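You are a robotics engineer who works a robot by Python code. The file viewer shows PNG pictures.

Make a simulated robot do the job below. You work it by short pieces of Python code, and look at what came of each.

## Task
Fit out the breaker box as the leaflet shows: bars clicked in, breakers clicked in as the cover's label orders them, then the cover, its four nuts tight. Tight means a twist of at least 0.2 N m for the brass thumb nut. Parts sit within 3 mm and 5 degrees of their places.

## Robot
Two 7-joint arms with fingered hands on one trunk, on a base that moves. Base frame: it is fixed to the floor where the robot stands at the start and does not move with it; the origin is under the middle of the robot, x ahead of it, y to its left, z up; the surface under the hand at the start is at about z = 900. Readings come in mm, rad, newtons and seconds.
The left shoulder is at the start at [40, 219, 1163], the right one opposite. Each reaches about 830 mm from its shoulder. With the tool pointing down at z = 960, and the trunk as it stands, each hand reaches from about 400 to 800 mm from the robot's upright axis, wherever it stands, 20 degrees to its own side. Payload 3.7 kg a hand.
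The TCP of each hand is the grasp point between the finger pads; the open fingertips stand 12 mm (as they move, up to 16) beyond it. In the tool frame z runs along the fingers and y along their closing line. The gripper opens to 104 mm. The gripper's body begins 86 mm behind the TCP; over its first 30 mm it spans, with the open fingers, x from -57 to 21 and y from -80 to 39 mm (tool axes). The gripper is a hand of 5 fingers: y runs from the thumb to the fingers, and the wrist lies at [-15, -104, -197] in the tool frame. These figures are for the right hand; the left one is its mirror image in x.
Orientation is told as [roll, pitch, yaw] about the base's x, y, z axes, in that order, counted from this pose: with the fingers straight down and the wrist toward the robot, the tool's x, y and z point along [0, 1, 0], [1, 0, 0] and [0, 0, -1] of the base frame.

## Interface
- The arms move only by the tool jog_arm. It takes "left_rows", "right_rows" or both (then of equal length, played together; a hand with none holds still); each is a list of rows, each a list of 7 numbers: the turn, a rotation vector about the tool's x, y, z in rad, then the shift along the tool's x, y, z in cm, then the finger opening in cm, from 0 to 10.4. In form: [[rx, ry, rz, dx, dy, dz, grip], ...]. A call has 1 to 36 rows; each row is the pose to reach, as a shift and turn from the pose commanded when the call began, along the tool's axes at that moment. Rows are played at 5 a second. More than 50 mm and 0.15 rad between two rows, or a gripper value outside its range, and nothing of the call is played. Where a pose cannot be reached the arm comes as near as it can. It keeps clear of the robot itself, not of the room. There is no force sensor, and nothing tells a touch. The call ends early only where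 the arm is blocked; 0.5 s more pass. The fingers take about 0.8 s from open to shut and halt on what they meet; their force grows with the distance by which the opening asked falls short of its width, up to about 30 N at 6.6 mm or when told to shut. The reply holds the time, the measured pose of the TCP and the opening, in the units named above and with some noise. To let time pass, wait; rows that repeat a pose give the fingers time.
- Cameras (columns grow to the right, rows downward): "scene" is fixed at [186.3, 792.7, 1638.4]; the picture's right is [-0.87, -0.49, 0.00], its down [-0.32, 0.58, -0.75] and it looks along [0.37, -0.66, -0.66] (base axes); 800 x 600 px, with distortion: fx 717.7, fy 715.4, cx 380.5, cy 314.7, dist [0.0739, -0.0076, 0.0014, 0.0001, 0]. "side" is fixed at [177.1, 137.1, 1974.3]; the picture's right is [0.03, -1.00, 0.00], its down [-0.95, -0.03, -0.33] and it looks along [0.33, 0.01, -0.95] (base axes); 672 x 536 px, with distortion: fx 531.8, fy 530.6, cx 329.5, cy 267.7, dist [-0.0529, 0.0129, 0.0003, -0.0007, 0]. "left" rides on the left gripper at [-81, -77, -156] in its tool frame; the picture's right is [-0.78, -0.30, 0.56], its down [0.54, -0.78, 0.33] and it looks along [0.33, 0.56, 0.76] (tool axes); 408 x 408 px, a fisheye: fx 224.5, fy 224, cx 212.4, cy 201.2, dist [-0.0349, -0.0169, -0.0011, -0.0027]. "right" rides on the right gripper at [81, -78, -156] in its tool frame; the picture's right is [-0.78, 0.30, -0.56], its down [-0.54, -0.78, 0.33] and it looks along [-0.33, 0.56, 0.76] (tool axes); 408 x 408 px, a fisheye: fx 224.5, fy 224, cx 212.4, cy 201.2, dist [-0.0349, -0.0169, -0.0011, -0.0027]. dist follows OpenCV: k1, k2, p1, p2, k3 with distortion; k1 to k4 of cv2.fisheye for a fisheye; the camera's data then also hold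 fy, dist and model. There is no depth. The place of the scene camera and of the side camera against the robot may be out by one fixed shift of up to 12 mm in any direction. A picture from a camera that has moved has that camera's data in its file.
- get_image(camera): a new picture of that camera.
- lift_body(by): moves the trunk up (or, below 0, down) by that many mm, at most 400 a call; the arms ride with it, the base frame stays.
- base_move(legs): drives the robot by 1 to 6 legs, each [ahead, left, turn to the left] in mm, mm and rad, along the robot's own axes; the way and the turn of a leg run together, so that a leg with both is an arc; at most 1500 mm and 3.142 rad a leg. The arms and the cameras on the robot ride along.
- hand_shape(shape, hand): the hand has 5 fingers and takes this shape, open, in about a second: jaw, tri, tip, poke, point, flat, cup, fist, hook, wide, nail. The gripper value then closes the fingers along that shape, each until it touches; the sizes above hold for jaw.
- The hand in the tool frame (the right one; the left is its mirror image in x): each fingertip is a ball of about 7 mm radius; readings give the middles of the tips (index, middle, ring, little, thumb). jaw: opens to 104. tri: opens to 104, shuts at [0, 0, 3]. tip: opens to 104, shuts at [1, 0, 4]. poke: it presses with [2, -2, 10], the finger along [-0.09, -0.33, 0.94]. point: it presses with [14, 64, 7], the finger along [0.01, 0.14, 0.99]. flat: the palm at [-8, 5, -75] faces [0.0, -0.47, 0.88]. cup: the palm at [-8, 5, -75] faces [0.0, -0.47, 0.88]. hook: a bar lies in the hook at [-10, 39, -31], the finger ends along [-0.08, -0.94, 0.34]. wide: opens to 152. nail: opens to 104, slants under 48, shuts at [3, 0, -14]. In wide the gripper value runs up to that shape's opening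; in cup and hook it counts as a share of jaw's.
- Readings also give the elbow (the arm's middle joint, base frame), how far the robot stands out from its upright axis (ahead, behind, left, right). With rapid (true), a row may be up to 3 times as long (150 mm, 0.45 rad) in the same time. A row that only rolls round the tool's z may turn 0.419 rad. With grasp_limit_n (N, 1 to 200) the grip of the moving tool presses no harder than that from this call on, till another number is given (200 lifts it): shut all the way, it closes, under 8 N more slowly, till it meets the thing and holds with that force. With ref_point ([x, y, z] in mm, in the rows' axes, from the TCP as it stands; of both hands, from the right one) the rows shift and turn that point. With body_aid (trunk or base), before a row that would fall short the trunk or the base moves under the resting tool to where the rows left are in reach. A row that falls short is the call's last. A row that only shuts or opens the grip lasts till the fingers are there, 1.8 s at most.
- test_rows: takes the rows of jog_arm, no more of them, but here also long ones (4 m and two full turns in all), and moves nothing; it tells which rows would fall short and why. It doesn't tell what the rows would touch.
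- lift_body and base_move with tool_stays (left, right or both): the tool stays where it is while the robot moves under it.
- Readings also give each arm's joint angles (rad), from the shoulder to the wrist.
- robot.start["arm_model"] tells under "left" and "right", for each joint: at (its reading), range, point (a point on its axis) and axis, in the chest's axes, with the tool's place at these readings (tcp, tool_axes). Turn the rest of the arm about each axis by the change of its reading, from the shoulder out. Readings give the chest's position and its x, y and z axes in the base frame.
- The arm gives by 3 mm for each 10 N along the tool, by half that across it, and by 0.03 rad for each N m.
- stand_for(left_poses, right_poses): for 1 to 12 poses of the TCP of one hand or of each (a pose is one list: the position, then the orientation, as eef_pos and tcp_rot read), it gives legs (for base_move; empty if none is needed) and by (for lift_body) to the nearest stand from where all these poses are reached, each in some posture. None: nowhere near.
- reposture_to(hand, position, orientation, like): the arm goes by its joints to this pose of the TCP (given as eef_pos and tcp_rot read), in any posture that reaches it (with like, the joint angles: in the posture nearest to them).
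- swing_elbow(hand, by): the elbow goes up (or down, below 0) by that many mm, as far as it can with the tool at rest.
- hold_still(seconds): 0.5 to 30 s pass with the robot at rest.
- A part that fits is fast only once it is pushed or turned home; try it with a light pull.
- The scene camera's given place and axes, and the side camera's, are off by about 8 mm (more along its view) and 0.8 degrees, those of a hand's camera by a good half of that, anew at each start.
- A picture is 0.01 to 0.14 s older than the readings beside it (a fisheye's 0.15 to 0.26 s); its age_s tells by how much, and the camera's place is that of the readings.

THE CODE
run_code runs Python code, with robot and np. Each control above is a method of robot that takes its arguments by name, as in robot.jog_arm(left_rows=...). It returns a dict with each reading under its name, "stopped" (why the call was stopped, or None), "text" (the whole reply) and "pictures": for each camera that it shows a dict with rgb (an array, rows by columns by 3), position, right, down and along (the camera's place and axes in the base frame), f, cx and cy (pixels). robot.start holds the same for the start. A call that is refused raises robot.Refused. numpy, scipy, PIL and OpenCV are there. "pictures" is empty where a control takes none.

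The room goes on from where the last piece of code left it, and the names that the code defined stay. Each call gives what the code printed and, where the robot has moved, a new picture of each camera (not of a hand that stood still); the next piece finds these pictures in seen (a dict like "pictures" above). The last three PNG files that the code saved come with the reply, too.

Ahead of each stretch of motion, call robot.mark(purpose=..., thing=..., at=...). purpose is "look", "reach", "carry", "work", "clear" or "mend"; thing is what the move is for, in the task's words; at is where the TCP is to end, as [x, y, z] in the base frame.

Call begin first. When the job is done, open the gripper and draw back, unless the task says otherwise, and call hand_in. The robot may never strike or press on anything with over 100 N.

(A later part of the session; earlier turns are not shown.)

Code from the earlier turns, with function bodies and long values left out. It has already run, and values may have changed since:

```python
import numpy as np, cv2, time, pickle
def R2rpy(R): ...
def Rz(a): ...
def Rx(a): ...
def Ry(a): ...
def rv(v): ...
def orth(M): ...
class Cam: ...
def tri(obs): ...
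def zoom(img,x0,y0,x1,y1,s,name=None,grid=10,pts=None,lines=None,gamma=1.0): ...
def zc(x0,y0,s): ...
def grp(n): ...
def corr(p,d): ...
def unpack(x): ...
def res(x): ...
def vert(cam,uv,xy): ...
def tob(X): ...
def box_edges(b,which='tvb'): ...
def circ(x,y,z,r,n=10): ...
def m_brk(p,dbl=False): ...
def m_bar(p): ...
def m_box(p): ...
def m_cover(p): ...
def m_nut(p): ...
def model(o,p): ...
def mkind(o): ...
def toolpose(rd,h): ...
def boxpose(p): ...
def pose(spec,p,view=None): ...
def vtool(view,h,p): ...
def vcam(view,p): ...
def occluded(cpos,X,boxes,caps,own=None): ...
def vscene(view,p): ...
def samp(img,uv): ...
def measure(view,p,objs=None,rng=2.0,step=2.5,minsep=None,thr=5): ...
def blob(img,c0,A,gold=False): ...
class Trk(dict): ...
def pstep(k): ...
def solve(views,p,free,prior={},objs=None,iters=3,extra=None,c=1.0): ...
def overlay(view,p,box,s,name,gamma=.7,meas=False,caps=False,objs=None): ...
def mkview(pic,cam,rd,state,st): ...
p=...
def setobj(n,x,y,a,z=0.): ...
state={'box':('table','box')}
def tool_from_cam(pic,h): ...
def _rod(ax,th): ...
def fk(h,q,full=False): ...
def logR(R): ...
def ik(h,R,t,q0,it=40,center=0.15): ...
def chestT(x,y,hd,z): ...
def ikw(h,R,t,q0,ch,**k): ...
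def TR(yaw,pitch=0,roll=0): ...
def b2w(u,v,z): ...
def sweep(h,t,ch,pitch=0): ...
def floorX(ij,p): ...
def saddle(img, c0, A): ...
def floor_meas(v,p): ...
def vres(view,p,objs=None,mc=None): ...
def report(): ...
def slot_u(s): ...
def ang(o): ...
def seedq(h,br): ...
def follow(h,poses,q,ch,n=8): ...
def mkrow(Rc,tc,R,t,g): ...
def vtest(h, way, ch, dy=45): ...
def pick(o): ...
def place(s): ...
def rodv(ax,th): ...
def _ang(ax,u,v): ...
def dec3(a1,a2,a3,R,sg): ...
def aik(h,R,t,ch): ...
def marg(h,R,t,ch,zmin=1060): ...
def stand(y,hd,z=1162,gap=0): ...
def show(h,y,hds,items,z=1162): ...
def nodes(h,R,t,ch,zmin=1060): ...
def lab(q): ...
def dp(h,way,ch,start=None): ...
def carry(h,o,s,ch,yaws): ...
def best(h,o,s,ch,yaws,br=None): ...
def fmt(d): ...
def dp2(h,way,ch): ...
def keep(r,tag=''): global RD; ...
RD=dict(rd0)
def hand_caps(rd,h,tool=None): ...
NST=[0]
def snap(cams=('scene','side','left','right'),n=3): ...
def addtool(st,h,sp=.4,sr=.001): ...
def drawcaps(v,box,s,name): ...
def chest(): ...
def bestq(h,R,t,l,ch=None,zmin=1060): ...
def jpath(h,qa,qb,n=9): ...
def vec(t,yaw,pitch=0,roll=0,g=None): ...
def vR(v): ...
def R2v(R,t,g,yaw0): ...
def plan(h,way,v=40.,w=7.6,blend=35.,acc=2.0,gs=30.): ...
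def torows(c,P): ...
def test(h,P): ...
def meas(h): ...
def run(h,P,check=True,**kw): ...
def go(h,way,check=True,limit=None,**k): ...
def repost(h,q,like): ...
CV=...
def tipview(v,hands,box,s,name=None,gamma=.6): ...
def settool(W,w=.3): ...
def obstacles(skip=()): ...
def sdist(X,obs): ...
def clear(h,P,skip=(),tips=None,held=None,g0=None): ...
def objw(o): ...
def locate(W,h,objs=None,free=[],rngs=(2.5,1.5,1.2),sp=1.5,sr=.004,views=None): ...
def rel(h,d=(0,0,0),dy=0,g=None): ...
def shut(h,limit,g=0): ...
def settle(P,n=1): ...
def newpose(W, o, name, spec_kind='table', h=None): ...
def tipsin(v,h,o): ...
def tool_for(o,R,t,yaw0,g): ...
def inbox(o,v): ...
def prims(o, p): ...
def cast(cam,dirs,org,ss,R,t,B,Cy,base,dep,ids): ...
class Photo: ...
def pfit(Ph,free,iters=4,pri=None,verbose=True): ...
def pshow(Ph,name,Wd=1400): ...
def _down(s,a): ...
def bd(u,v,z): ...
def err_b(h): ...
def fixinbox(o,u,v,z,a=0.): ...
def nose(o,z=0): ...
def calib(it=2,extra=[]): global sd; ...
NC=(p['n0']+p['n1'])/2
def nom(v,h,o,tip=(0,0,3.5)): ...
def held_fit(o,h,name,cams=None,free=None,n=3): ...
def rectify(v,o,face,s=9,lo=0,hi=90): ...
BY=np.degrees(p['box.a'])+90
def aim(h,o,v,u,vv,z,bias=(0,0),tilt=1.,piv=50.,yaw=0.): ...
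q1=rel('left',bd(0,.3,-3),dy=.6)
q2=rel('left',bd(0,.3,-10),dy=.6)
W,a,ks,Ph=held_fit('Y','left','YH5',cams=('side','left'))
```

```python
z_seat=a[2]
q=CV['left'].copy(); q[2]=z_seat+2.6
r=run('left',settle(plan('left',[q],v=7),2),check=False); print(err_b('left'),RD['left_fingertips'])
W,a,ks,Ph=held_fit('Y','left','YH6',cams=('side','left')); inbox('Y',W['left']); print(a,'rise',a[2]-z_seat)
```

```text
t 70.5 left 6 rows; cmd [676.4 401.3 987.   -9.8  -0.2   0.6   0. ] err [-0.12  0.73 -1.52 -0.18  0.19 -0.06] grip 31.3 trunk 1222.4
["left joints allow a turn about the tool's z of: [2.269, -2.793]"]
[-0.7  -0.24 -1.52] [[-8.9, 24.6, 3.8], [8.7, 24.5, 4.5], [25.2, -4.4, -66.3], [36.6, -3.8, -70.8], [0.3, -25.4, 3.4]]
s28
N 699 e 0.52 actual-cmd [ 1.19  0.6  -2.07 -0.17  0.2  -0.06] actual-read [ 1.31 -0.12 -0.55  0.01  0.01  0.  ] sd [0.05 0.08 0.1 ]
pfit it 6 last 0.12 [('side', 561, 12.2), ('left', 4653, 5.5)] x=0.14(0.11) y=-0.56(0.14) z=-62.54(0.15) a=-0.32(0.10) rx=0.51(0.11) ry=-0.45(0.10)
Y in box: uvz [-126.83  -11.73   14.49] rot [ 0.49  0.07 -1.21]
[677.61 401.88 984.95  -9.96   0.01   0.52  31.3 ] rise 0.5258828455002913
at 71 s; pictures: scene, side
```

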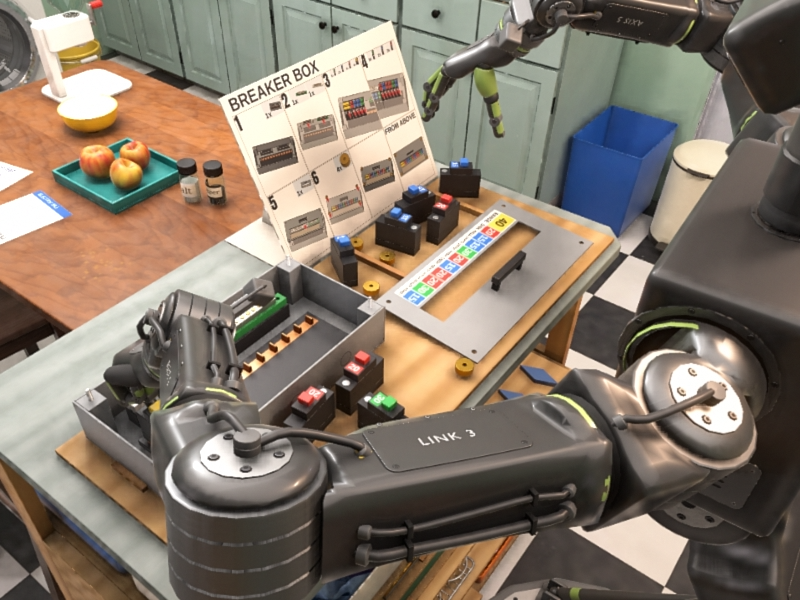

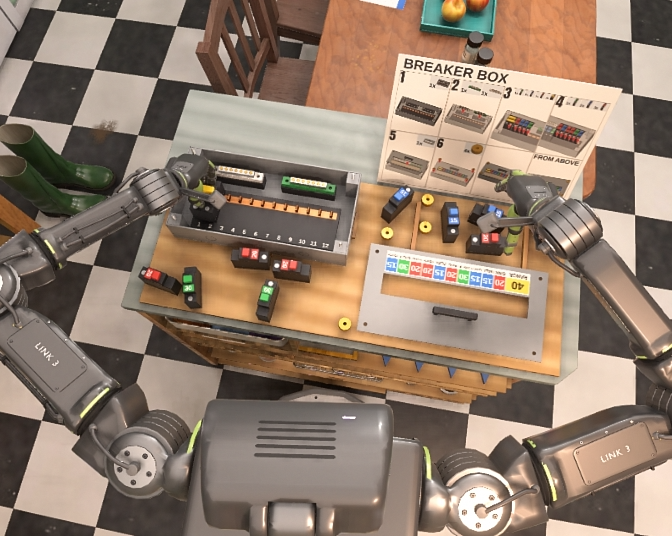

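```python
lib9=r'''
ZS=14.0; VB=-11.8
OFF={'left':np.array([.3,.4,.3]),'right':np.zeros(3)}
def release(h,o,u,g=55):
    fixinbox(o,u,VB,ZS); robot.mark(purpose='clear',thing=NAME[o[0]],at=[float(x) for x in (CV[h][:3]+[0,0,40]).round()])
    run(h,[rel(h,(0,0,-1.),g=g)],check=False)
NAME={'Y':'yellow 40 A breaker','R':'red 20 A breaker','G':'green 30 A breaker','B':'blue 15 A breaker'}
def reach_plan(h,o,yaw,zt=1028,via=[],g=55,hov=6):
    t=nose(o)+[0,0,3.5]-OFF[h]; c=CV[h]; way=[]
    if c[2]<zt-15: way.append(vec([c[0],c[1],zt],c[3]+np.clip(yaw-c[3],-3,3),0,0))
    way+=list(via)+[vec([t[0],t[1],zt-4],yaw,0,0),vec(t+[0,0,hov],yaw,0,0)]
    P=settle(plan(h,way,blend=24,w=8.2),1); P[:,6]=g
    return P
def reach(h,o,P):
    robot.mark(purpose='reach',thing=NAME[o[0]],at=[float(x) for x in (nose(o)+[0,0,3.5]).round()])
    run(h,P); print(RD[h+'_fingertips'],RD[h+'_joint angles'],RD[h+'_elbow'])
    W=snap(('scene','side',h)); settool(W); a=locate(W,h); print('nominal',nom(W[h],h,o)[:2]); return W
def grab(h,o,W,z=60.2):
    x,dy,Rb=nom(W[h],h,o); q=rel(h,Rb@(np.array([0,NC,z])-x),dy=-dy)
    run(h,plan(h,[q],v=7),check=False); shut(h,200)
    n=o+'H0'; p.update({n+'.x':0.,n+'.y':-NC,n+'.z':-z-3.5,n+'.a':0.,n+'.rx':0.,n+'.ry':0.}); state[o]=('hand',n,h)
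    t=np.array(RD[h+'_fingertips']); d=(t[0,1]+t[1,1])/2-t[4,1]; print('tip span',d); return 46<d<57
def carry_plan(h,o,s,du=3.,zh=32.,via=[],zt=1068,yaw0=-9):
    qh=tool_for(o,boxpose(p)[0],b2w(slot_u(s)+du,VB,zh),yaw0,0); qh[:3]-=OFF[h]; c=CV[h]; e=np.clip(qh[3]-c[3],-2,2)
    q2=qh.copy(); q2[:3]+=bd(1.5 if du>0 else 0,0,0); q2[2]=zt+6
    return settle(plan(h,[vec([c[0],c[1],zt],c[3]+e)]+list(via)+[q2,qh],v=32,blend=[20]+[40]*len(via)+[16],w=8.2),1)
def carry(h,o,s,P):
    robot.mark(purpose='carry',thing=NAME[o[0]],at=[float(x) for x in b2w(slot_u(s),VB,ZS+63.5).round()])
    run(h,P); print(RD[h+'_fingertips'],RD[h+'_joint angles'],RD[h+'_elbow'])
    W,a,ks,Ph=held_fit(o,h,o+'H%d'%NST[0]); inbox(o,W[h]); pshow(Ph,'a.png',1000); return W
'''
open('lib9.py','w').write(lib9); exec(lib9)
NC=(p['n0']+p['n1'])/2
release('left','Y',-127.)
P=reach_plan('left','R1',ang('R1')); clear('left',P)
W=reach('left','R1',P)
kf=['YF.'+k for k in('x','y','z','a','rx','ry')]
Ph=[Photo(W[c],['Y'],p) for c in W]; pfit(Ph,kf,5); pshow(Ph,'a.png',1000)
```

```text
t 71.8 left 1 rows; cmd [676.4 401.3 986.   -9.8  -0.2   0.6  55. ] err [-0.52  0.43 -0.02 -0.3   0.08 -0.06] grip 55.9 trunk 1221.5
["left joints allow a turn about the tool's z of: [2.269, -2.793]"]
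clear(17 rows): thumb3-R1 6.4@15, idx3-R1 7.7@15, mid3-R1 7.9@15, idx3-Y 8.7@0, mid3-Y 8.9@0, mid2-G1 9.7@15, thumb3-Y 9.7@0, mid3-G1 10.0@15
t 75.6 left 17 rows; cmd [ 495.5  487.1  976.9 -109.3    0.     0.    55. ] err [ 0.78  0.34 -0.82 -0.07  0.    0.  ] grip 55.5 trunk 1227.1
["left joints allow a turn about the tool's z of: [1.92, -3.84]"]
[[-9.1, 35.4, 3.5], [8.3, 35.7, 4.5], [25.1, -7.0, -56.0], [36.3, -7.6, -61.3], [0.6, -36.0, 3.0]] [1.761, 1.372, -1.962, 1.672, 2.246, -1.372, -1.655] [271.5, 670.0, 1238.1]
s29
N 339 e 0.57 actual-cmd [ 0.58  0.83  0.36 -0.06 -0.   -0.21] actual-read [-0.2   0.49  1.17  0.01 -0.   -0.21] sd [0.12 0.17 0.24]
nominal (array([-0.11, -0.3 , 65.86]), np.float64(-0.05597625780476489))
pfit it 4 last 0.08 [('scene', 1315, 15.0), ('side', 1730, 10.1), ('left', 74, 6.7)] x=-126.96(0.10) y=-11.70(0.08) z=14.38(0.07) a=-1.17(0.09) rx=0.38(0.08) ry=0.05(0.10)
at 76 s; pictures: scene, left, side, a.png
```

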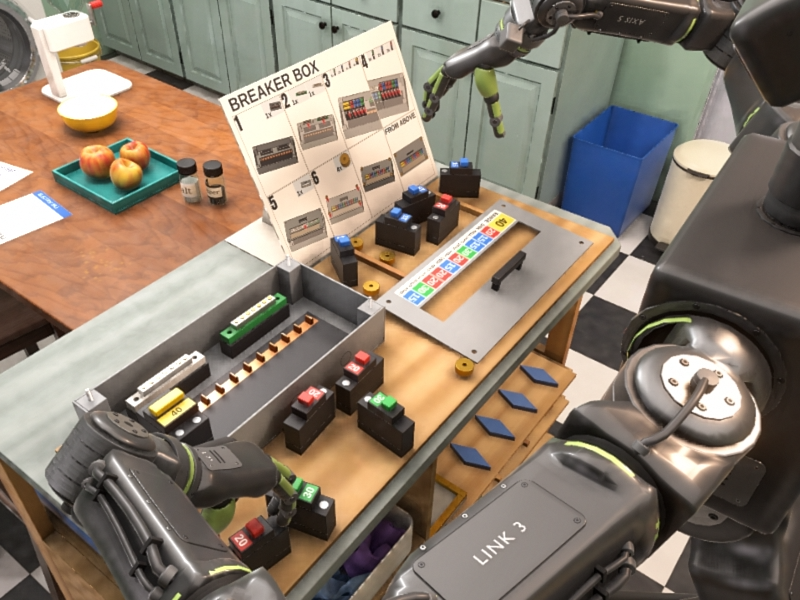

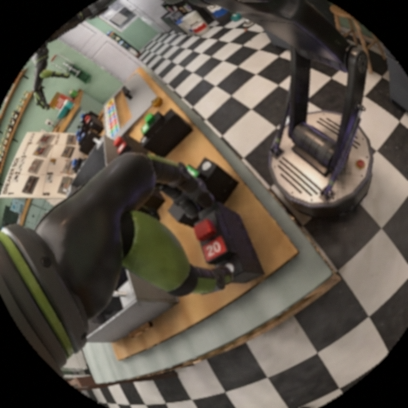

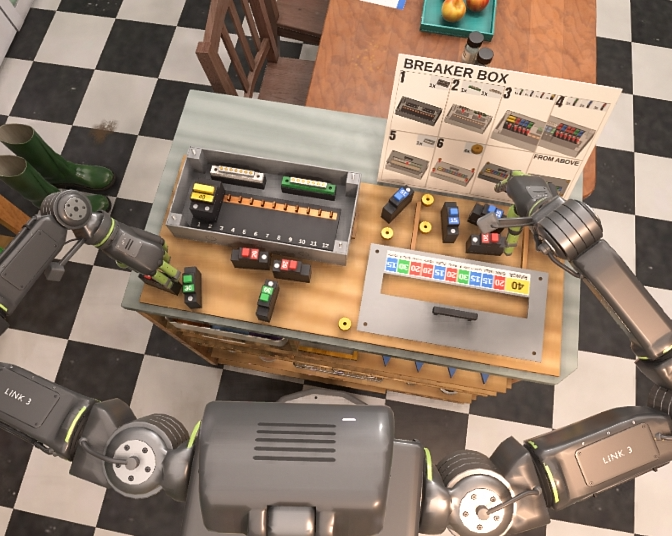

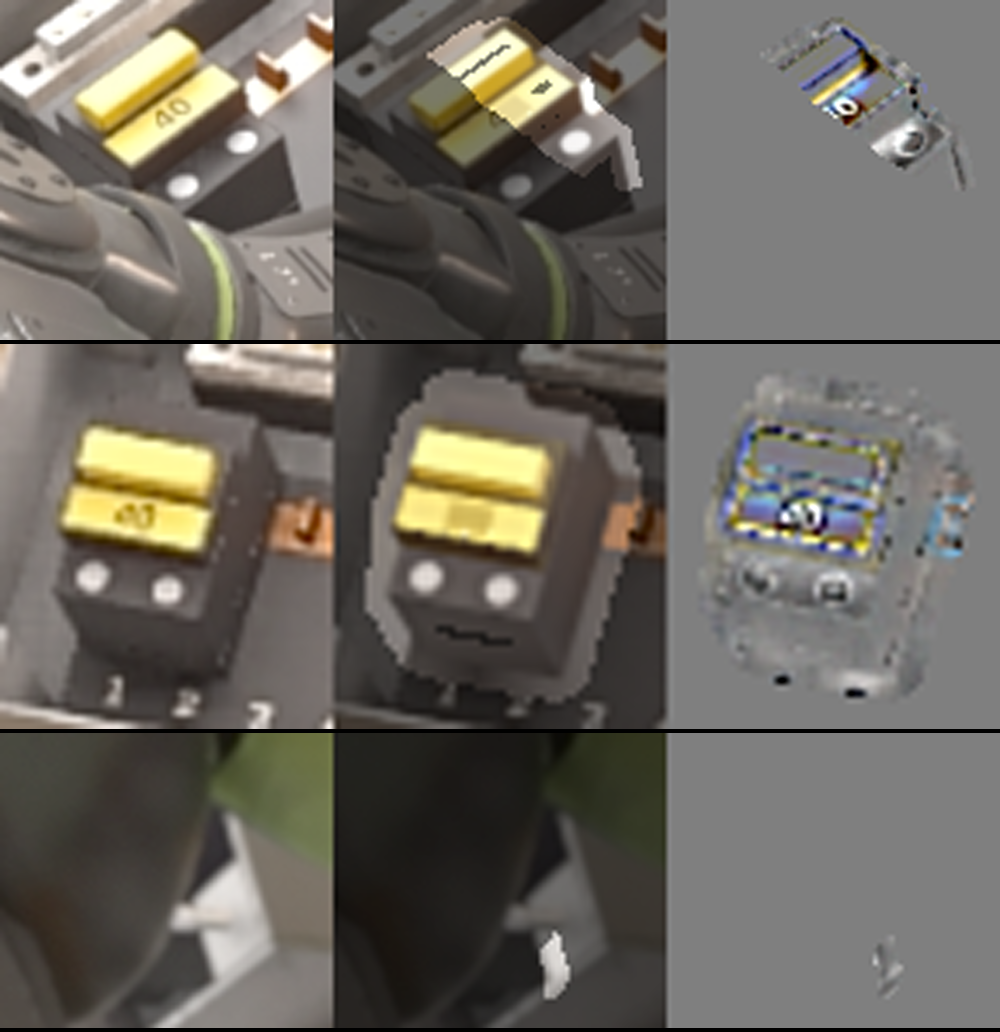

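```python
ok=grab('left','R1',W)
if ok:
    P=carry_plan('left','R1',3); clear('left',P,held='R1'); W=carry('left','R1',3,P)
```

```text
t 76.5 left 3 rows; cmd [ 495.3  486.6  971.3 -109.2    0.     0.    55. ] err [ 0.15 -0.22  0.24 -0.13  0.    0.  ] grip 55.5 trunk 1227.1
["left joints allow a turn about the tool's z of: [1.92, -3.84]"]
t 77.6 left 1 rows; cmd [ 495.3  486.6  971.3 -109.2    0.     0.     0. ] err [ 0.05 -0.32  0.04 -0.13  0.    0.  ] grip 36.3 trunk 1227.1
["left joints allow a turn about the tool's z of: [1.92, -3.84]"]
[[-7.9, 24.1, 4.0], [8.9, 24.3, 4.8], [24.7, -6.7, -57.0], [36.1, -8.4, -63.2], [-0.1, -27.0, 3.5]]
tip span 51.2
clear(20 rows): HELD-Y 4.0@18, mid3-Y 8.2@18, HELD-board 9.0@0, HELD-box 10.0@18
t 81.8 left 20 rows; cmd [ 670.5  361.6 1003.3   -9.1    0.     0.     0. ] err [-0.42  0.15 -0.92 -0.22  0.06  0.17] grip 30.7 trunk 1224.7
["left joints allow a turn about the tool's z of: [2.443, -2.967]"]
[[-8.5, 24.4, 4.4], [8.8, 24.1, 4.0], [25.1, -4.8, -66.3], [37.6, -5.9, -69.8], [-0.3, -25.4, 3.4]] [1.948, 0.927, -2.157, 1.812, 1.148, -0.829, 1.038] [374.3, 599.2, 1287.4]
s30
N 632 e 0.45 actual-cmd [ 0.17  0.69  0.14 -0.11  0.17  0.15] actual-read [ 0.58  0.55  1.06  0.11  0.11 -0.02] sd [0.07 0.08 0.1 ]
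pfit it 6 last 0.13 [('scene', 0, 0.0), ('side', 347, 11.7), ('left', 3116, 5.3)] x=-0.88(0.15) y=-0.70(0.20) z=-63.75(0.22) a=1.77(0.21) rx=0.24(0.18) ry=-0.28(0.13)
R1 in box: uvz [-87.22 -12.66  31.79] rot [ 0.08 -0.12  1.66]
at 82 s; pictures: scene, left, side, a.png
```

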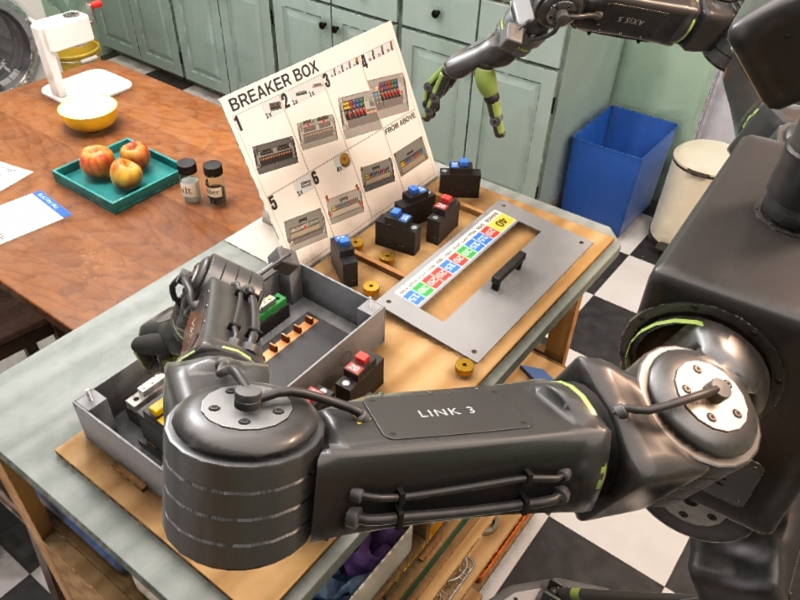

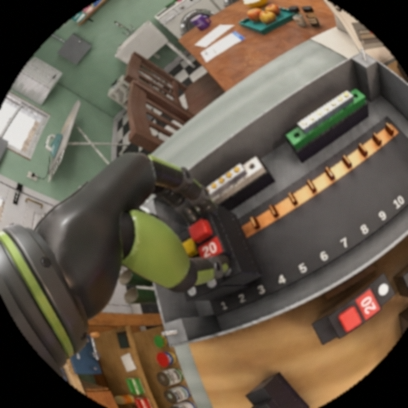

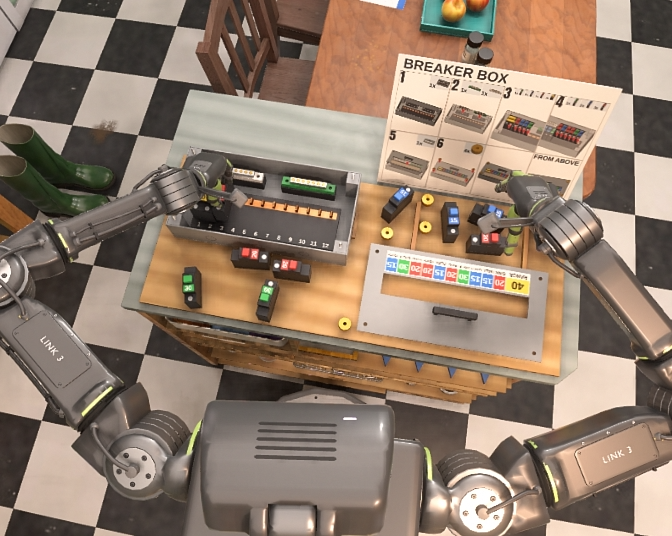

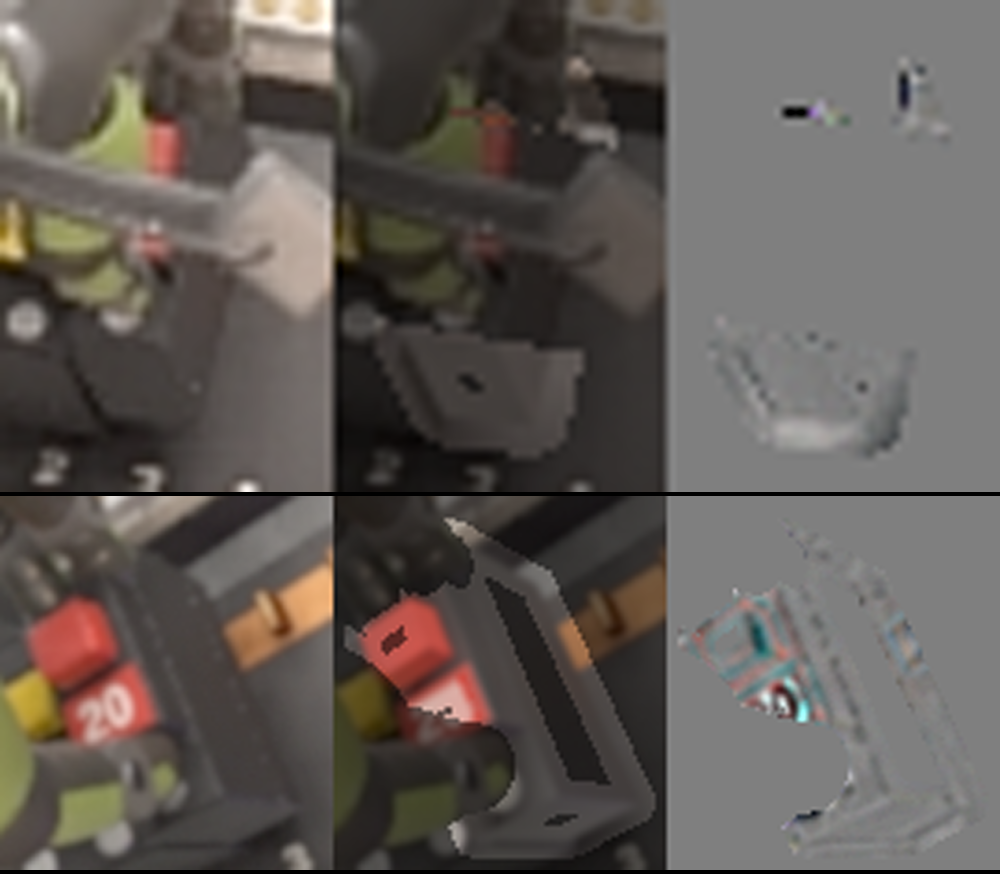

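```python
def insert(h,o,s,W,zi=17.5,du=0.,yaw=0.,bias=(0,0)):
    q1=aim(h,o,W[h],slot_u(s)+du,VB,28.5,bias,yaw=yaw); q2=q1.copy(); q2[2]-=28.5-zi; print('corr',(q1-CV[h]).round(2))
    run(h,settle(plan(h,[q1,q2],v=5,w=1.5,blend=1.5),1),check=False); print(err_b(h))
    W,a,ks,Ph=held_fit(o,h,o+'H%d'%NST[0],cams=('side','scene',h)); inbox(o,W[h]); return W
W=insert('left','R1',3,W,du=.1)
```

```text
corr [ 1.11  1.26 -3.3  -1.66  0.08  0.12  0.  ]
t 83.3 left 7 rows; cmd [671.6 362.8 989.  -10.7   0.1   0.1   0. ] err [ 0.48 -0.11  0.48  0.06  0.09  0.11] grip 30.7 trunk 1224.7
["left joints allow a turn about the tool's z of: [2.269, -2.793]"]
[0.04 0.49 0.48]
s31
N 714 e 0.49 actual-cmd [ 0.72  0.72 -0.38  0.19  0.17  0.06] actual-read [ 0.24  0.83 -0.86  0.12  0.08 -0.04] sd [0.05 0.06 0.09]
pfit it 6 last 0.17 [('side', 342, 7.7), ('scene', 0, 0.0), ('left', 3023, 5.3)] x=-1.16(0.10) y=-1.19(0.15) z=-62.77(0.20) a=0.61(0.15) rx=0.29(0.13) ry=0.05(0.15)
R1 in box: uvz [-89.11 -11.76  17.96] rot [ 0.04  0.24 -0.86]
at 83 s; pictures: scene, left, side
```

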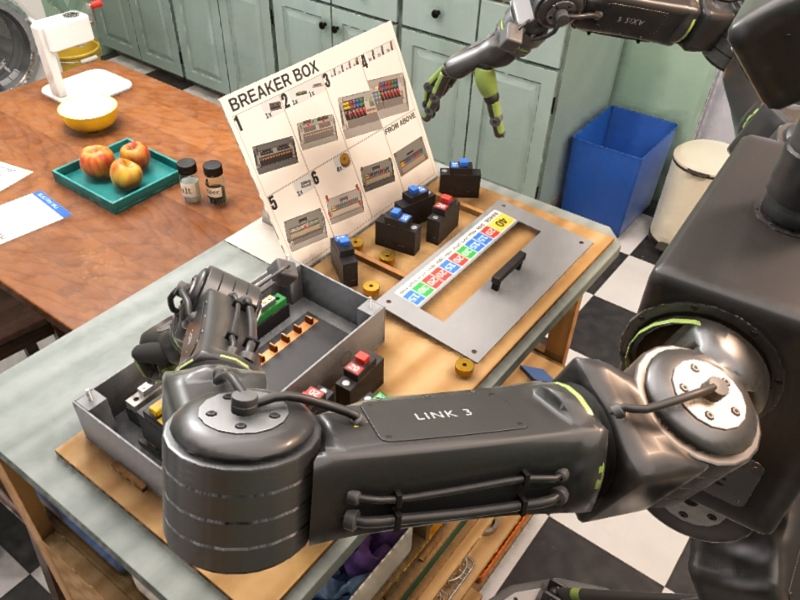

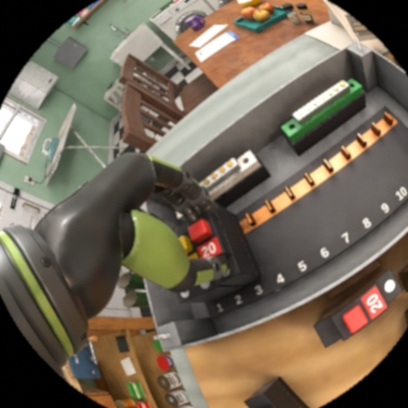

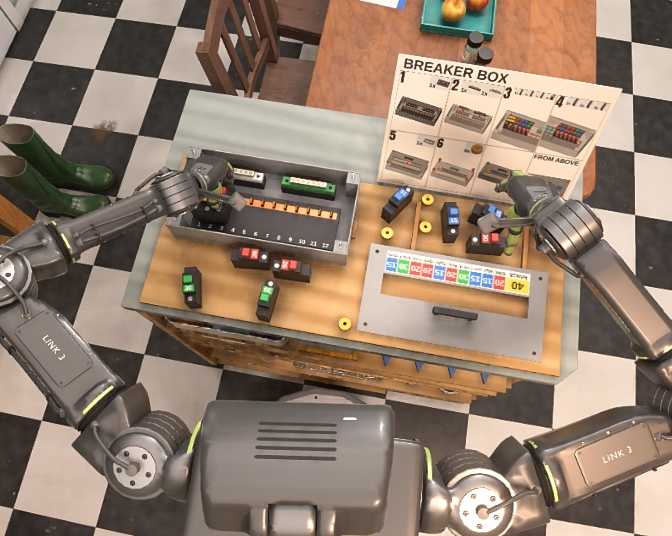

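```python
print(CV['left'], RD['t'])
def press(h,o,s,W,du=0.,over=7.5,yaw=0.):
    robot.mark(purpose='work',thing=NAME[o[0]]+': press home',at=[float(x) for x in b2w(slot_u(s),VB,ZS+63.5).round()])
    R,t=pose(W[h]['state'][o],p,W[h]); z=t[2]-p['z0']
    q1=aim(h,o,W[h],slot_u(s)+du,VB,z-1,tilt=.5,yaw=yaw); q2=q1.copy(); q2[2]-=z-1-ZS+over; print('corr',(q1-CV[h]).round(2))
    run(h,settle(plan(h,[q1,q2],v=4.5,w=1.5,blend=.5),1),check=False); e=err_b(h); print('pressed',e)
    W1=snap((h,),2); settool(W1); a=locate(W1,h,objs=[k for k in state if k!=o]); zs=a[2]
    print('hand height over board %.2f, push %.1f N'%(zs-p['z0'],(zs-CV[h][2])/.3))
    if not 75.8<zs-p['z0']<78.6: print('NOT AT SEAT?'); return W1,False
    q=CV[h].copy(); q[2]=zs+2.6
    run(h,settle(plan(h,[q],v=7),2),check=False)
    W,a,ks,Ph=held_fit(o,h,o+'H%d'%NST[0],cams=('side','scene',h)); x,e=inbox(o,W[h]); print('rise %.2f pull %.1f N'%(a[2]-zs,(CV[h][2]-a[2])/.3))
    SEAT[o]=(x,e); return W,(a[2]-zs<1.3 and x[2]<15.3)
SEAT={}
W,ok=press('left','R1',3,W,du=.1); print(ok)
```

```text
[671.62 362.81 989.02 -10.72   0.08   0.12   0.  ] 83.3
corr [-0.01 -0.16 -1.    0.86  0.02 -0.12  0.  ]
t 84.8 left 6 rows; cmd [671.6 362.7 977.6  -9.9   0.1   0.    0. ] err [ 0.49 -0.85  7.34 -0.17 -0.27  0.06] grip 30.5 trunk 1224.6
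["left joints allow a turn about the tool's z of: [0.349, -2.793]"]
pressed [0.76 0.62 7.34]
s32
N 713 e 0.48 actual-cmd [ 1.13  0.02  6.69 -0.08 -0.07  0.03] actual-read [ 0.64  0.87 -0.64  0.08  0.2  -0.03] sd [0.04 0.06 0.09]
hand height over board 76.34, push 22.3 N
t 86.1 left 6 rows; cmd [671.6 362.7 986.9  -9.9   0.1   0.    0. ] err [ 0.49 -0.95 -1.56 -0.22 -0.04  0.17] grip 30.5 trunk 1223.8
["left joints allow a turn about the tool's z of: [2.443, -2.793]"]
s33
N 709 e 0.50 actual-cmd [ 0.99  0.51 -2.08 -0.14  0.17  0.13] actual-read [ 0.5   1.46 -0.52  0.09  0.21 -0.04] sd [0.05 0.06 0.09]
pfit it 6 last 0.07 [('side', 342, 9.3), ('scene', 0, 0.0), ('left', 2950, 5.4)] x=-0.99(0.13) y=-1.70(0.18) z=-62.89(0.23) a=0.64(0.19) rx=0.36(0.14) ry=-0.32(0.14)
R1 in box: uvz [-88.55 -12.    13.98] rot [ 0.1  -0.18 -0.29]
rise 0.52 pull 6.9 N
True
at 86 s; pictures: scene, left, side
```

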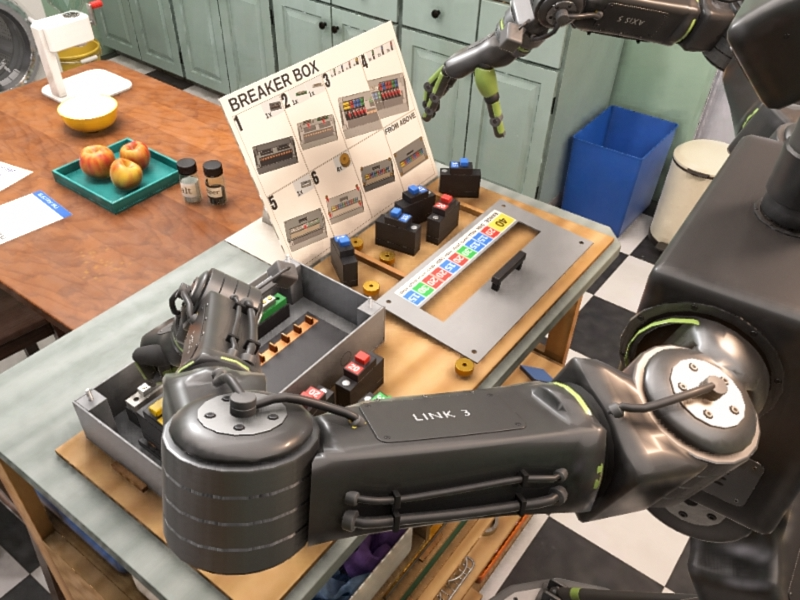

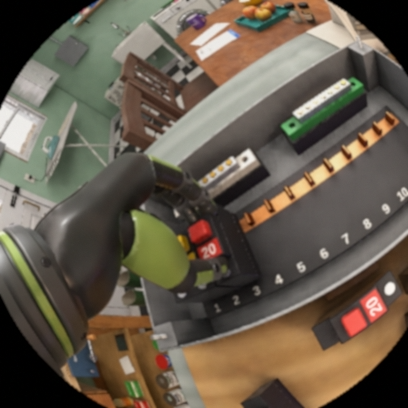

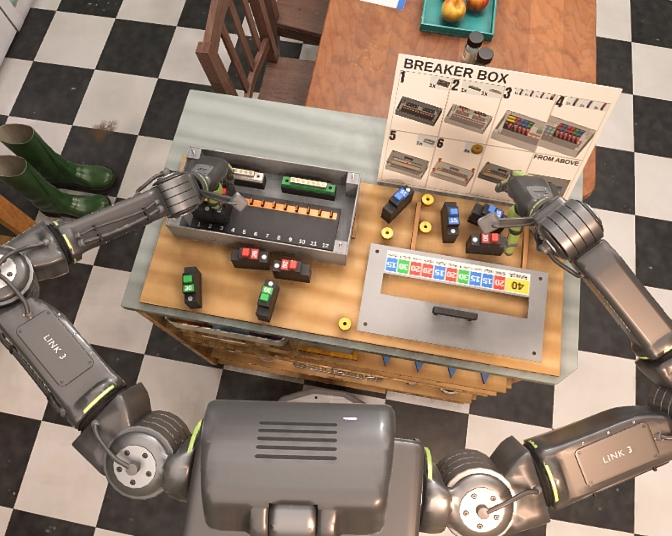

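```python
def pick(o): return nose(o)+[0,0,3.5]
def place(s): return b2w(slot_u(s),VB,ZS+63.5)
up=np.array([0,0,92.])
def stand(y,hd,z=1226,gap=0): return chestT(73+.162*y-gap,y,np.radians(hd),z)
def bestb(h,o,s,ch,y,yb=None):
    r=dp(h,[(place(s),BY if yb is None else yb),(place(s)+up,BY if yb is None else yb),(pick(o)+up,y),(pick(o),y)],ch)
    return '/'.join('%3s'%('%.2f'%r[k])[1:] if k in r else '  -' for k in('N-<N-','N+<N+'))
cols=[('B2',4,ang('B2')),('B3',5,ang('B3')),('B1',5,ang('B1')),('B1',8,ang('B1')),('B3',8,ang('B3')),('R4',10,ang('R4')),('B4',12,ang('B4')),('B4',12,ang('B4')+360)]
print('        ',' '.join('%-7s'%('%s>%d'%c[:2]) for c in cols),'B4rev   | G1>6    R3>7    R2>9    G2>11')
for y in(40,100,160,220):
    for hd in(8,14,20,28,36):
        ch=stand(y,hd); print('%4d %3d'%(y,hd),' '.join(bestb('right',o,s,ch,yw) for o,s,yw in cols),bestb('right','B4',12,ch,ang('B4')+180,BY+180),'|',' '.join(bestb('left',o,s,ch,yw) for o,s,yw in(('G1',6,ang('G1')),('R3',7,ang('R3')),('R2',9,ang('R2')),('G2',11,ang('G2')-360))))
```

```text
B2>4    B3>5    B1>5    B1>8    B3>8    R4>10   B4>12   B4>12   B4rev   | G1>6    R3>7    R2>9    G2>11
  40   8   -/  -   -/  -   -/  -   -/  - .13/  - .25/.25 .06/.06   -/  -   -/  - | .38/.38 .68/  - .34/.34 .28/  -
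  40  14   -/  -   -/  -   -/  -   -/  - .30/  - .22/.22 .04/.06   -/  -   -/  - | .47/.39 .67/  - .36/.36 .23/  -
  40  20   -/  - .10/  - .10/  - .30/  - .45/  - .15/.15   -/  -   -/  -   -/  - | .55/.30 .65/  - .40/.40 .18/  -
  40  28 .25/.25 .39/  - .37/  - .37/  - .50/  -   -/  -   -/  -   -/  - .15/.12 | .53/.15 .51/  - .34/.34 .10/  -
  40  36 .15/.15 .44/  - .40/  - .40/  - .30/  -   -/  -   -/  -   -/  - .24/.16 | .27/  - .27/  - .20/.20   -/  -
 100   8   -/  - .05/  -   -/  -   -/  - .37/  - .23/.23 .07/.07   -/  -   -/  - | .26/.26 .75/  - .33/.35 .30/  -
 100  14 .11/.11 .23/  - .23/  - .24/  - .50/  - .19/.19   -/  -   -/  -   -/  - | .34/.34 .72/  - .36/.36 .28/  -
 100  20 .30/.30 .41/  - .31/  - .31/  - .55/  - .09/.09   -/  -   -/  - .13/.16 | .43/.43 .64/  - .35/.35 .24/  -
 100  28 .28/.28 .47/  - .35/  - .35/  - .43/  -   -/  -   -/  -   -/  - .24/.26 | .47/.35 .43/  - .25/.25 .15/  -
 100  36 .13/.13 .35/  - .35/  - .35/  - .18/  -   -/  -   -/  -   -/  - .22/.22 | .24/.18 .22/  - .10/.10   -/  -
 160   8 .22/.22 .32/  - .06/  - .06/  - .55/  - .19/.19 .05/.05   -/  -   -/  - | .17/.17 .81/  - .26/.37 .31/  -
 160  14 .38/.38 .46/  - .23/  - .23/  - .56/  - .10/.10 .04/.04   -/  - .14/.16 | .25/.25 .68/  - .32/.34 .29/  -
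 160  20 .37/.37 .52/  - .29/  - .29/  - .47/  -   -/  -   -/  -   -/  - .21/.23 | .34/.34 .53/  - .25/.25 .23/  -
 160  28 .21/.21 .41/  - .30/  - .30/  - .25/  -   -/  -   -/  -   -/  - .20/.20 | .38/.38 .33/  - .13/.13 .10/  -
 160  36 .06/.06 .20/  - .25/  - .25/  - .07/  -   -/  -   -/  -   -/  - .10/.22 | .17/.17 .13/  -   -/  -   -/  -
 220   8 .44/.44 .52/  - .13/  - .13/  - .59/  - .16/.16 .07/.07   -/  - .12/.13 | .12/.12 .68/  - .22/.31 .30/  -
 220  14 .44/.44 .55/  - .22/  - .22/  - .49/  - .10/.10 .05/.05   -/  - .19/.21 | .21/.21 .54/  - .22/.22 .27/  -
 220  20 .36/.36 .46/  - .26/  - .26/  - .41/  -   -/  -   -/  -   -/  - .23/.23 | .29/.29 .40/  - .13/.13 .15/  -
 220  28 .13/.13 .31/  - .24/  - .24/  - .13/  -   -/  -   -/  -   -/  - .07/.19 | .27/.27 .21/  -   -/  -   -/  -
 220  36 .04/.04 .10/  - .05/  -   -/  -   -/  -   -/  -   -/  -   -/  -   -/.28 | .07/.07   -/  -   -/  -   -/  -
at 86 s; pictures: none, as the robot has not moved
```

```python
def seat(o):
    x,e=SEAT[o]; n=o+'F'; p.update({n+'.x':x[0],n+'.y':x[1],n+'.z':x[2],n+'.a':np.radians(e[2])})
p['YF.rx']=p['YF.ry']=0.
release('left','R1',slot_u(3)); seat('R1')
c=CV['left']; P=plan('left',[vec([c[0],c[1],1030],c[3],0,0),vec([531,378,1060],-16,0,0)],blend=24); clear('left',P)
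robot.mark(purpose='clear',thing='red 20 A breaker',at=[531,378,1060]); r=run('left',P)
qT=vec([495,-298,1105],-21.3,0,0)
L=bestq('right',vR(qT),qT[:3],'N-')
for q,m,el in L[::2]: print(q,round(m,2),el.round())
print(RD['right_joint angles'])
qR=min(L,key=lambda x:abs(x[2][2]-1255))[0]; jpath('right',np.array(RD['right_joint angles']),qR)
```

```text
t 87.4 left 1 rows; cmd [671.6 362.7 985.9  -9.9   0.1   0.   55. ] err [-0.01  0.15  0.14 -0.22  0.07  0.17] grip 56.0 trunk 1224.8
["left joints allow a turn about the tool's z of: [2.443, -2.793]"]
clear(7 rows): thumb3-R1 8.1@0, mid3-R1 9.3@0, idx3-R1 9.6@0
t 89.3 left 7 rows; cmd [ 531.  378. 1060.  -16.    0.    0.   55.] err [ 1.4   0.   -1.5   0.01  0.   -0.06] grip 55.9 trunk 1225.3
["left joints allow a turn about the tool's z of: [3.665, -2.094]"]
[ 2.3   1.49 -2.07  2.04  1.25 -1.31  0.84] 0.48 [ 125. -381. 1247.]
[ 0.9   1.44 -0.58  2.04  1.18 -1.45  0.79] 0.48 [ 136. -381. 1206.]
[ 0.62  1.31 -0.2   2.04  1.1  -1.59  0.72] 0.42 [ 152. -375. 1166.]
[ 0.57  1.16 -0.05  2.04  1.01 -1.72  0.65] 0.28 [ 172. -362. 1129.]
[ 0.57  1.02  0.05  2.04  0.91 -1.85  0.56] 0.16 [ 194. -345. 1097.]
[ 0.59  0.88  0.13  2.04  0.79 -1.96  0.45] 0.04 [ 219. -322. 1070.]
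[ 1.28 -0.27  0.99  2.04 -0.84 -1.92 -1.09] 0.09 [ 422.  -27. 1147.]
[ 1.41 -0.34  1.13  2.04 -0.95 -1.8  -1.19] 0.06 [ 426.   -7. 1185.]
[ 1.55 -0.39  1.28  2.04 -1.05 -1.67 -1.27] 0.01 [ 426.    7. 1226.]
[ 2.17 -0.37  1.93  2.04 -1.34 -1.1  -1.5 ] 0.03 [ 380.    6. 1389.]
[ 2.3  -0.31  2.07  2.04 -1.41 -0.94 -1.53] 0.09 [ 358.   -9. 1424.]
[ 2.43 -0.23  2.21  2.04 -1.48 -0.79 -1.56] 0.17 [ 335.  -30. 1454.]
[ 2.54 -0.14  2.33  2.04 -1.55 -0.64 -1.57] 0.24 [ 309.  -54. 1478.]
[ 2.64 -0.04  2.44  2.04 -1.64 -0.49 -1.57] 0.13 [ 282.  -83. 1496.]
[ 2.73  0.08  2.54  2.04 -1.77 -0.33 -1.52] 0.03 [ 255. -115. 1507.]
[1.869, 1.161, -1.557, 1.948, -1.77, 1.297, -2.417]
   [ 559. -173. 1139.] [0. 0. 0.] elbow [ 226. -360. 1268.]
   [ 552.  -78. 1180.] [40.  8. -9.] elbow [ 213. -364. 1270.]
   [ 557.  -33. 1267.] [ 80.  28. -10.] elbow [ 199. -368. 1271.]
   [ 582.  -59. 1355.] [135.  47.  13.] elbow [ 186. -371. 1270.]
   [ 615. -142. 1395.] [-157.   40.   51.] elbow [ 172. -374. 1268.]
   [ 635. -239. 1365.] [-113.   11.   60.] elbow [ 160. -377. 1265.]
   [ 623. -308. 1280.] [-75. -16.  44.] elbow [ 147. -379. 1260.]
   [ 573. -325. 1181.] [-30. -21.   9.] elbow [ 136. -380. 1255.]
   [ 495. -298. 1105.] [ -0.  -0. -21.] elbow [ 125. -381. 1247.]
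at 89 s; pictures: scene, left, side
```

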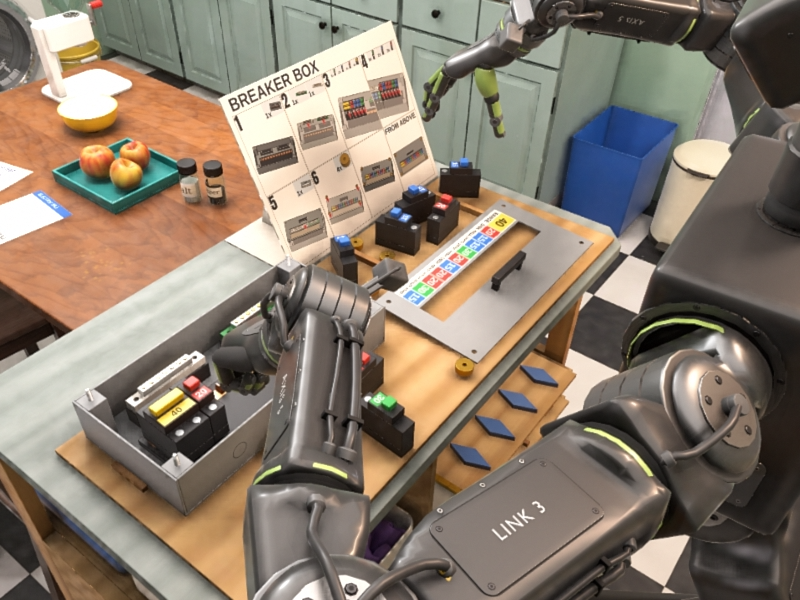

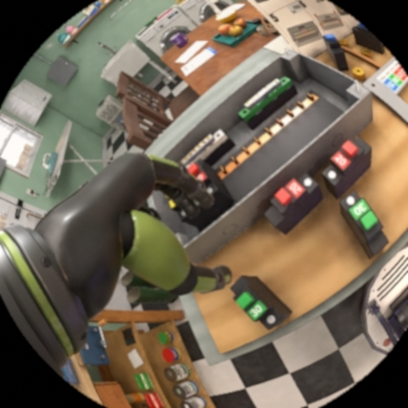

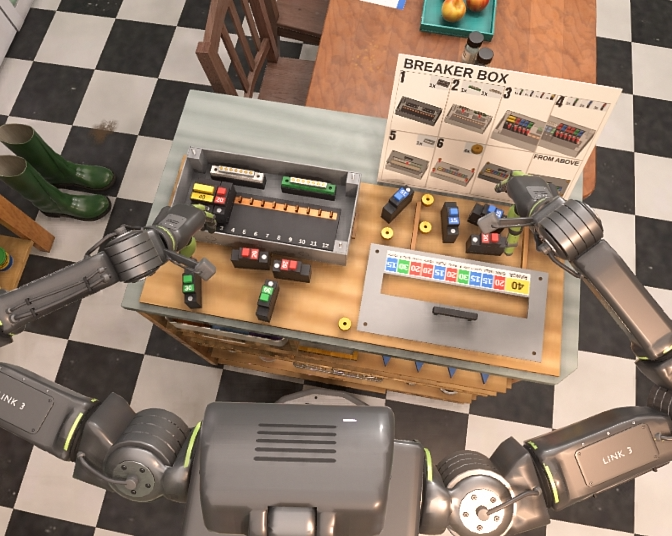

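```python
qT=vec([520,-235,1110],-18,0,0)
L=[x for x in bestq('right',vR(qT),qT[:3],'N-') if x[0][1]>.5]; qR=min(L,key=lambda x:abs(x[2][2]-1255))[0]; print(qR)
robot.mark(purpose='reach',thing='blue 15 A breaker',at=[float(x) for x in pick('B2').round()])
try:
    r=repost('right',qT,qR)
except robot.Refused as e: print('refused',e)
```

```text
[ 1.85  1.34 -1.6   2.07  1.22 -1.38  0.97]
t 95.0 err [ 0.2   0.    0.    0.07  0.23  0.06 -0.3 ] [1.761, 1.34, -1.497, 2.068, 1.213, -1.396, 0.951] [177.4, -372.1, 1243.9] [98.2, 160.0, 1227.2]
at 95 s; pictures: scene, right, side
```

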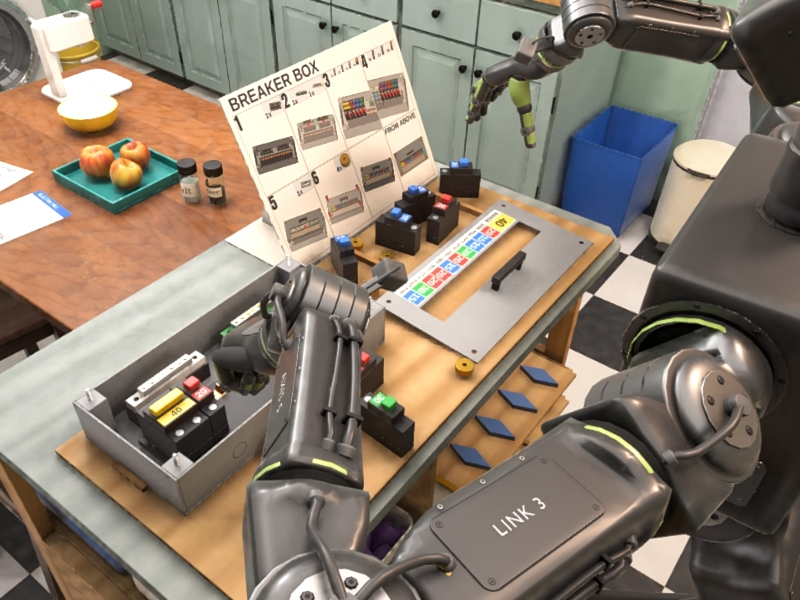

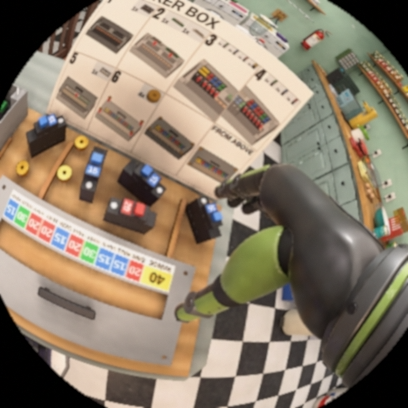

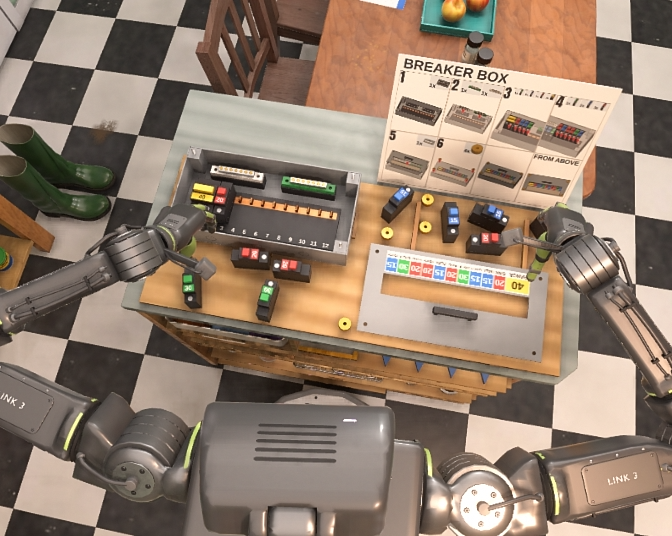

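```python
def vtest(h,way,hd,dxy=(0,0)):
    x,y,th=RD['robot x, y, heading']; c=np.array([x,y,0]); d=hd-np.degrees(th); Rr=Rz(np.radians(-d)); W_=[]
    for q in way:
        q=np.array(q,float); q[:3]=c+Rr@(q[:3]-c-[dxy[0],dxy[1],0]); q[3]-=d; W_.append(q)
    P=plan(h,W_,v=70,w=16,blend=0,acc=.5); t=test(h,P)
    return 'ok' if 'every row' in t else '%d: '%len(P)+t[t.index('row'):][:170]
def job(o,s,yw,yb=None):
    yb=BY if yb is None else yb
    return [vec(pick(o)+up,yw,0,0),vec(pick(o),yw,0,0),vec(pick(o)+up,yw,0,0),vec(place(s)+up,yb,0,0),vec(place(s)-[0,0,8],yb,0,0)]
for hd in(10,14,18):
    print('hd',hd)
    for o,s,yw,yb in(('B2',4,ang('B2'),None),('B3',5,ang('B3'),None),('B1',8,ang('B1'),None),('R4',10,ang('R4'),None),('B4',12,ang('B4'),None),('B4',12,ang('B4')+180,BY+180)):
        print('  ',o,round(yw),vtest('right',job(o,s,yw,yb),hd))
    for o,s,yw in(('G1',6,ang('G1')),('R3',7,ang('R3')),('R2',9,ang('R2')),('G2',11,ang('G2')-360)):
        print('  ',o,round(yw),vtest('left',job(o,s,yw),hd))
```

```text
hd 10
   B2 1 ok
   B3 66 ok
   B1 138 ok
   R4 -93 ok
   B4 -153 ok
   B4 27 ok
   G1 6 ok
   R3 -97 ok
   R2 87 ok
   G2 -193 ok
hd 14
   B2 1 ok
   B3 66 ok
   B1 138 ok
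   R4 -93 ok
   B4 -153 ok
   B4 27 ok
   G1 6 ok
   R3 -97 ok
   R2 87 ok
   G2 -193 ok
hd 18
   B2 1 ok
   B3 66 ok
   B1 138 ok
   R4 -93 ok
   B4 -153 ok
   B4 27 ok
   G1 6 ok
   R3 -97 ok
   R2 87 ok
   G2 -193 ok
at 95 s; pictures: scene, side
```

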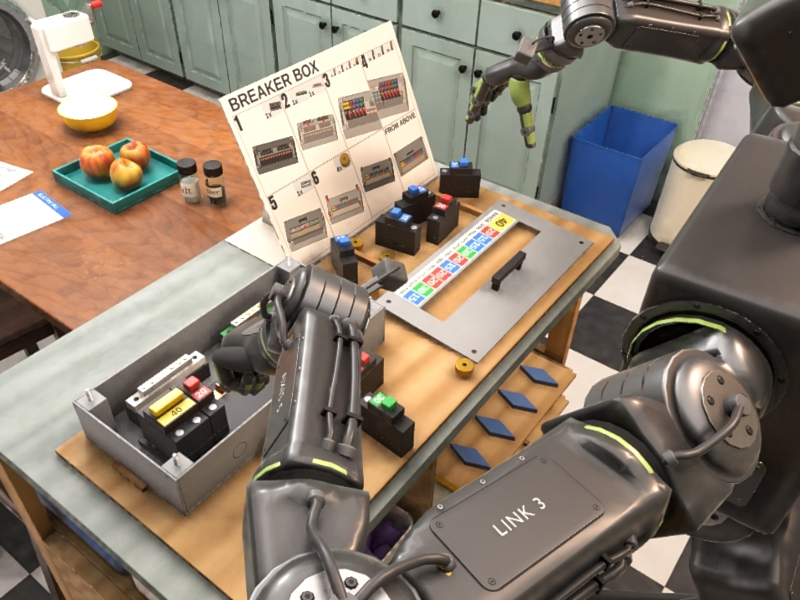

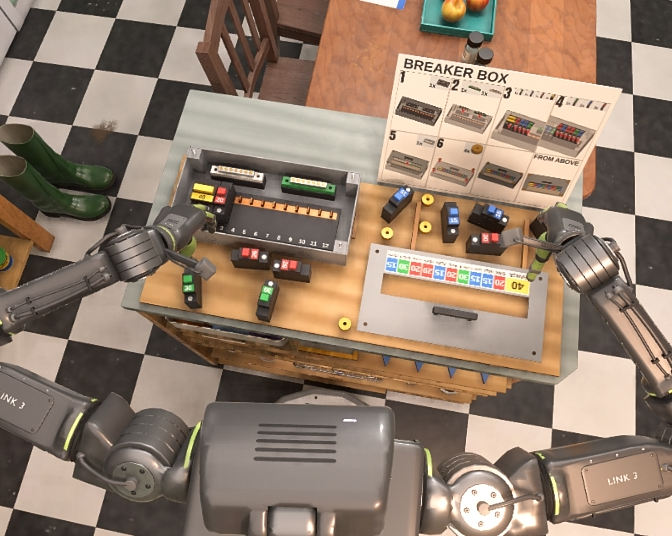

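```python
def base(legs):
    b0=np.array(RD['robot x, y, heading']); r=keep(robot.base_move(legs=legs),'base'); b1=np.array(RD['robot x, y, heading']); d=b1[2]-b0[2]
    for h in CV:
        CV[h][:3]=np.r_[b1[:2],0]+Rz(d)@(CV[h][:3]-np.r_[b0[:2],0]); CV[h][3]+=np.degrees(d); print(h,CV[h],(meas(h)-CV[h]).round(2))
    print(b1,r['t']); return r
r=base([[0,0,0.345]])
r=keep(robot.hand_shape(shape='tri',hand='right'),'shape'); print(RD['right_fingertips']); CV['right'][6]=104
W=snap(); settool(W)
for h in('left','right'): a=locate(W,h)
for o,n in(('Y','YF'),('R1','R1F')):
    kf=[n+'.'+k for k in('x','y','z','a')]; pfit([Photo(W[c],[o],p) for c in('scene','side')],kf,4)
```

```text
right [ 627.17  -64.32 1110.      2.17    0.      0.    104.  ] [ 1.83 -4.08 -0.1  -0.33  0.23  0.06 -0.3 ]
left [ 426.15  514.89 1060.      4.17    0.      0.     55.  ] [ 6.65 -2.79 -0.8  -0.5   0.29  0.    0.9 ]
[ 95.9  162.2    0.25] 96.6
[[8.2, 58.0, 2.6], [-9.3, 59.1, 4.2], [-24.8, -6.9, -52.7], [-36.1, -9.9, -57.3], [0.1, -59.5, 2.3]]
s34
N 305 e 0.48 actual-cmd [ 6.14 -2.67 -0.25 -0.38  0.23  0.1 ] actual-read [-0.51 -0.18  0.65  0.12 -0.06  0.1 ] sd [0.23 0.24 0.45]
N 685 e 0.37 actual-cmd [ 1.87 -3.56  1.08 -0.26  0.2   0.02] actual-read [ 0.35  0.42  1.08  0.13 -0.03 -0.04] sd [0.3  0.21 0.15]
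pfit it 3 last 0.05 [('scene', 3710, 12.9), ('side', 1495, 10.6)] x=-126.83(0.03) y=-12.16(0.04) z=14.48(0.06) a=-1.30(0.06)
pfit it 3 last 0.03 [('scene', 1968, 14.2), ('side', 1162, 9.2)] x=-88.69(0.04) y=-12.10(0.06) z=14.02(0.07) a=-0.80(0.09)
at 98 s; pictures: scene, right, left, side
```

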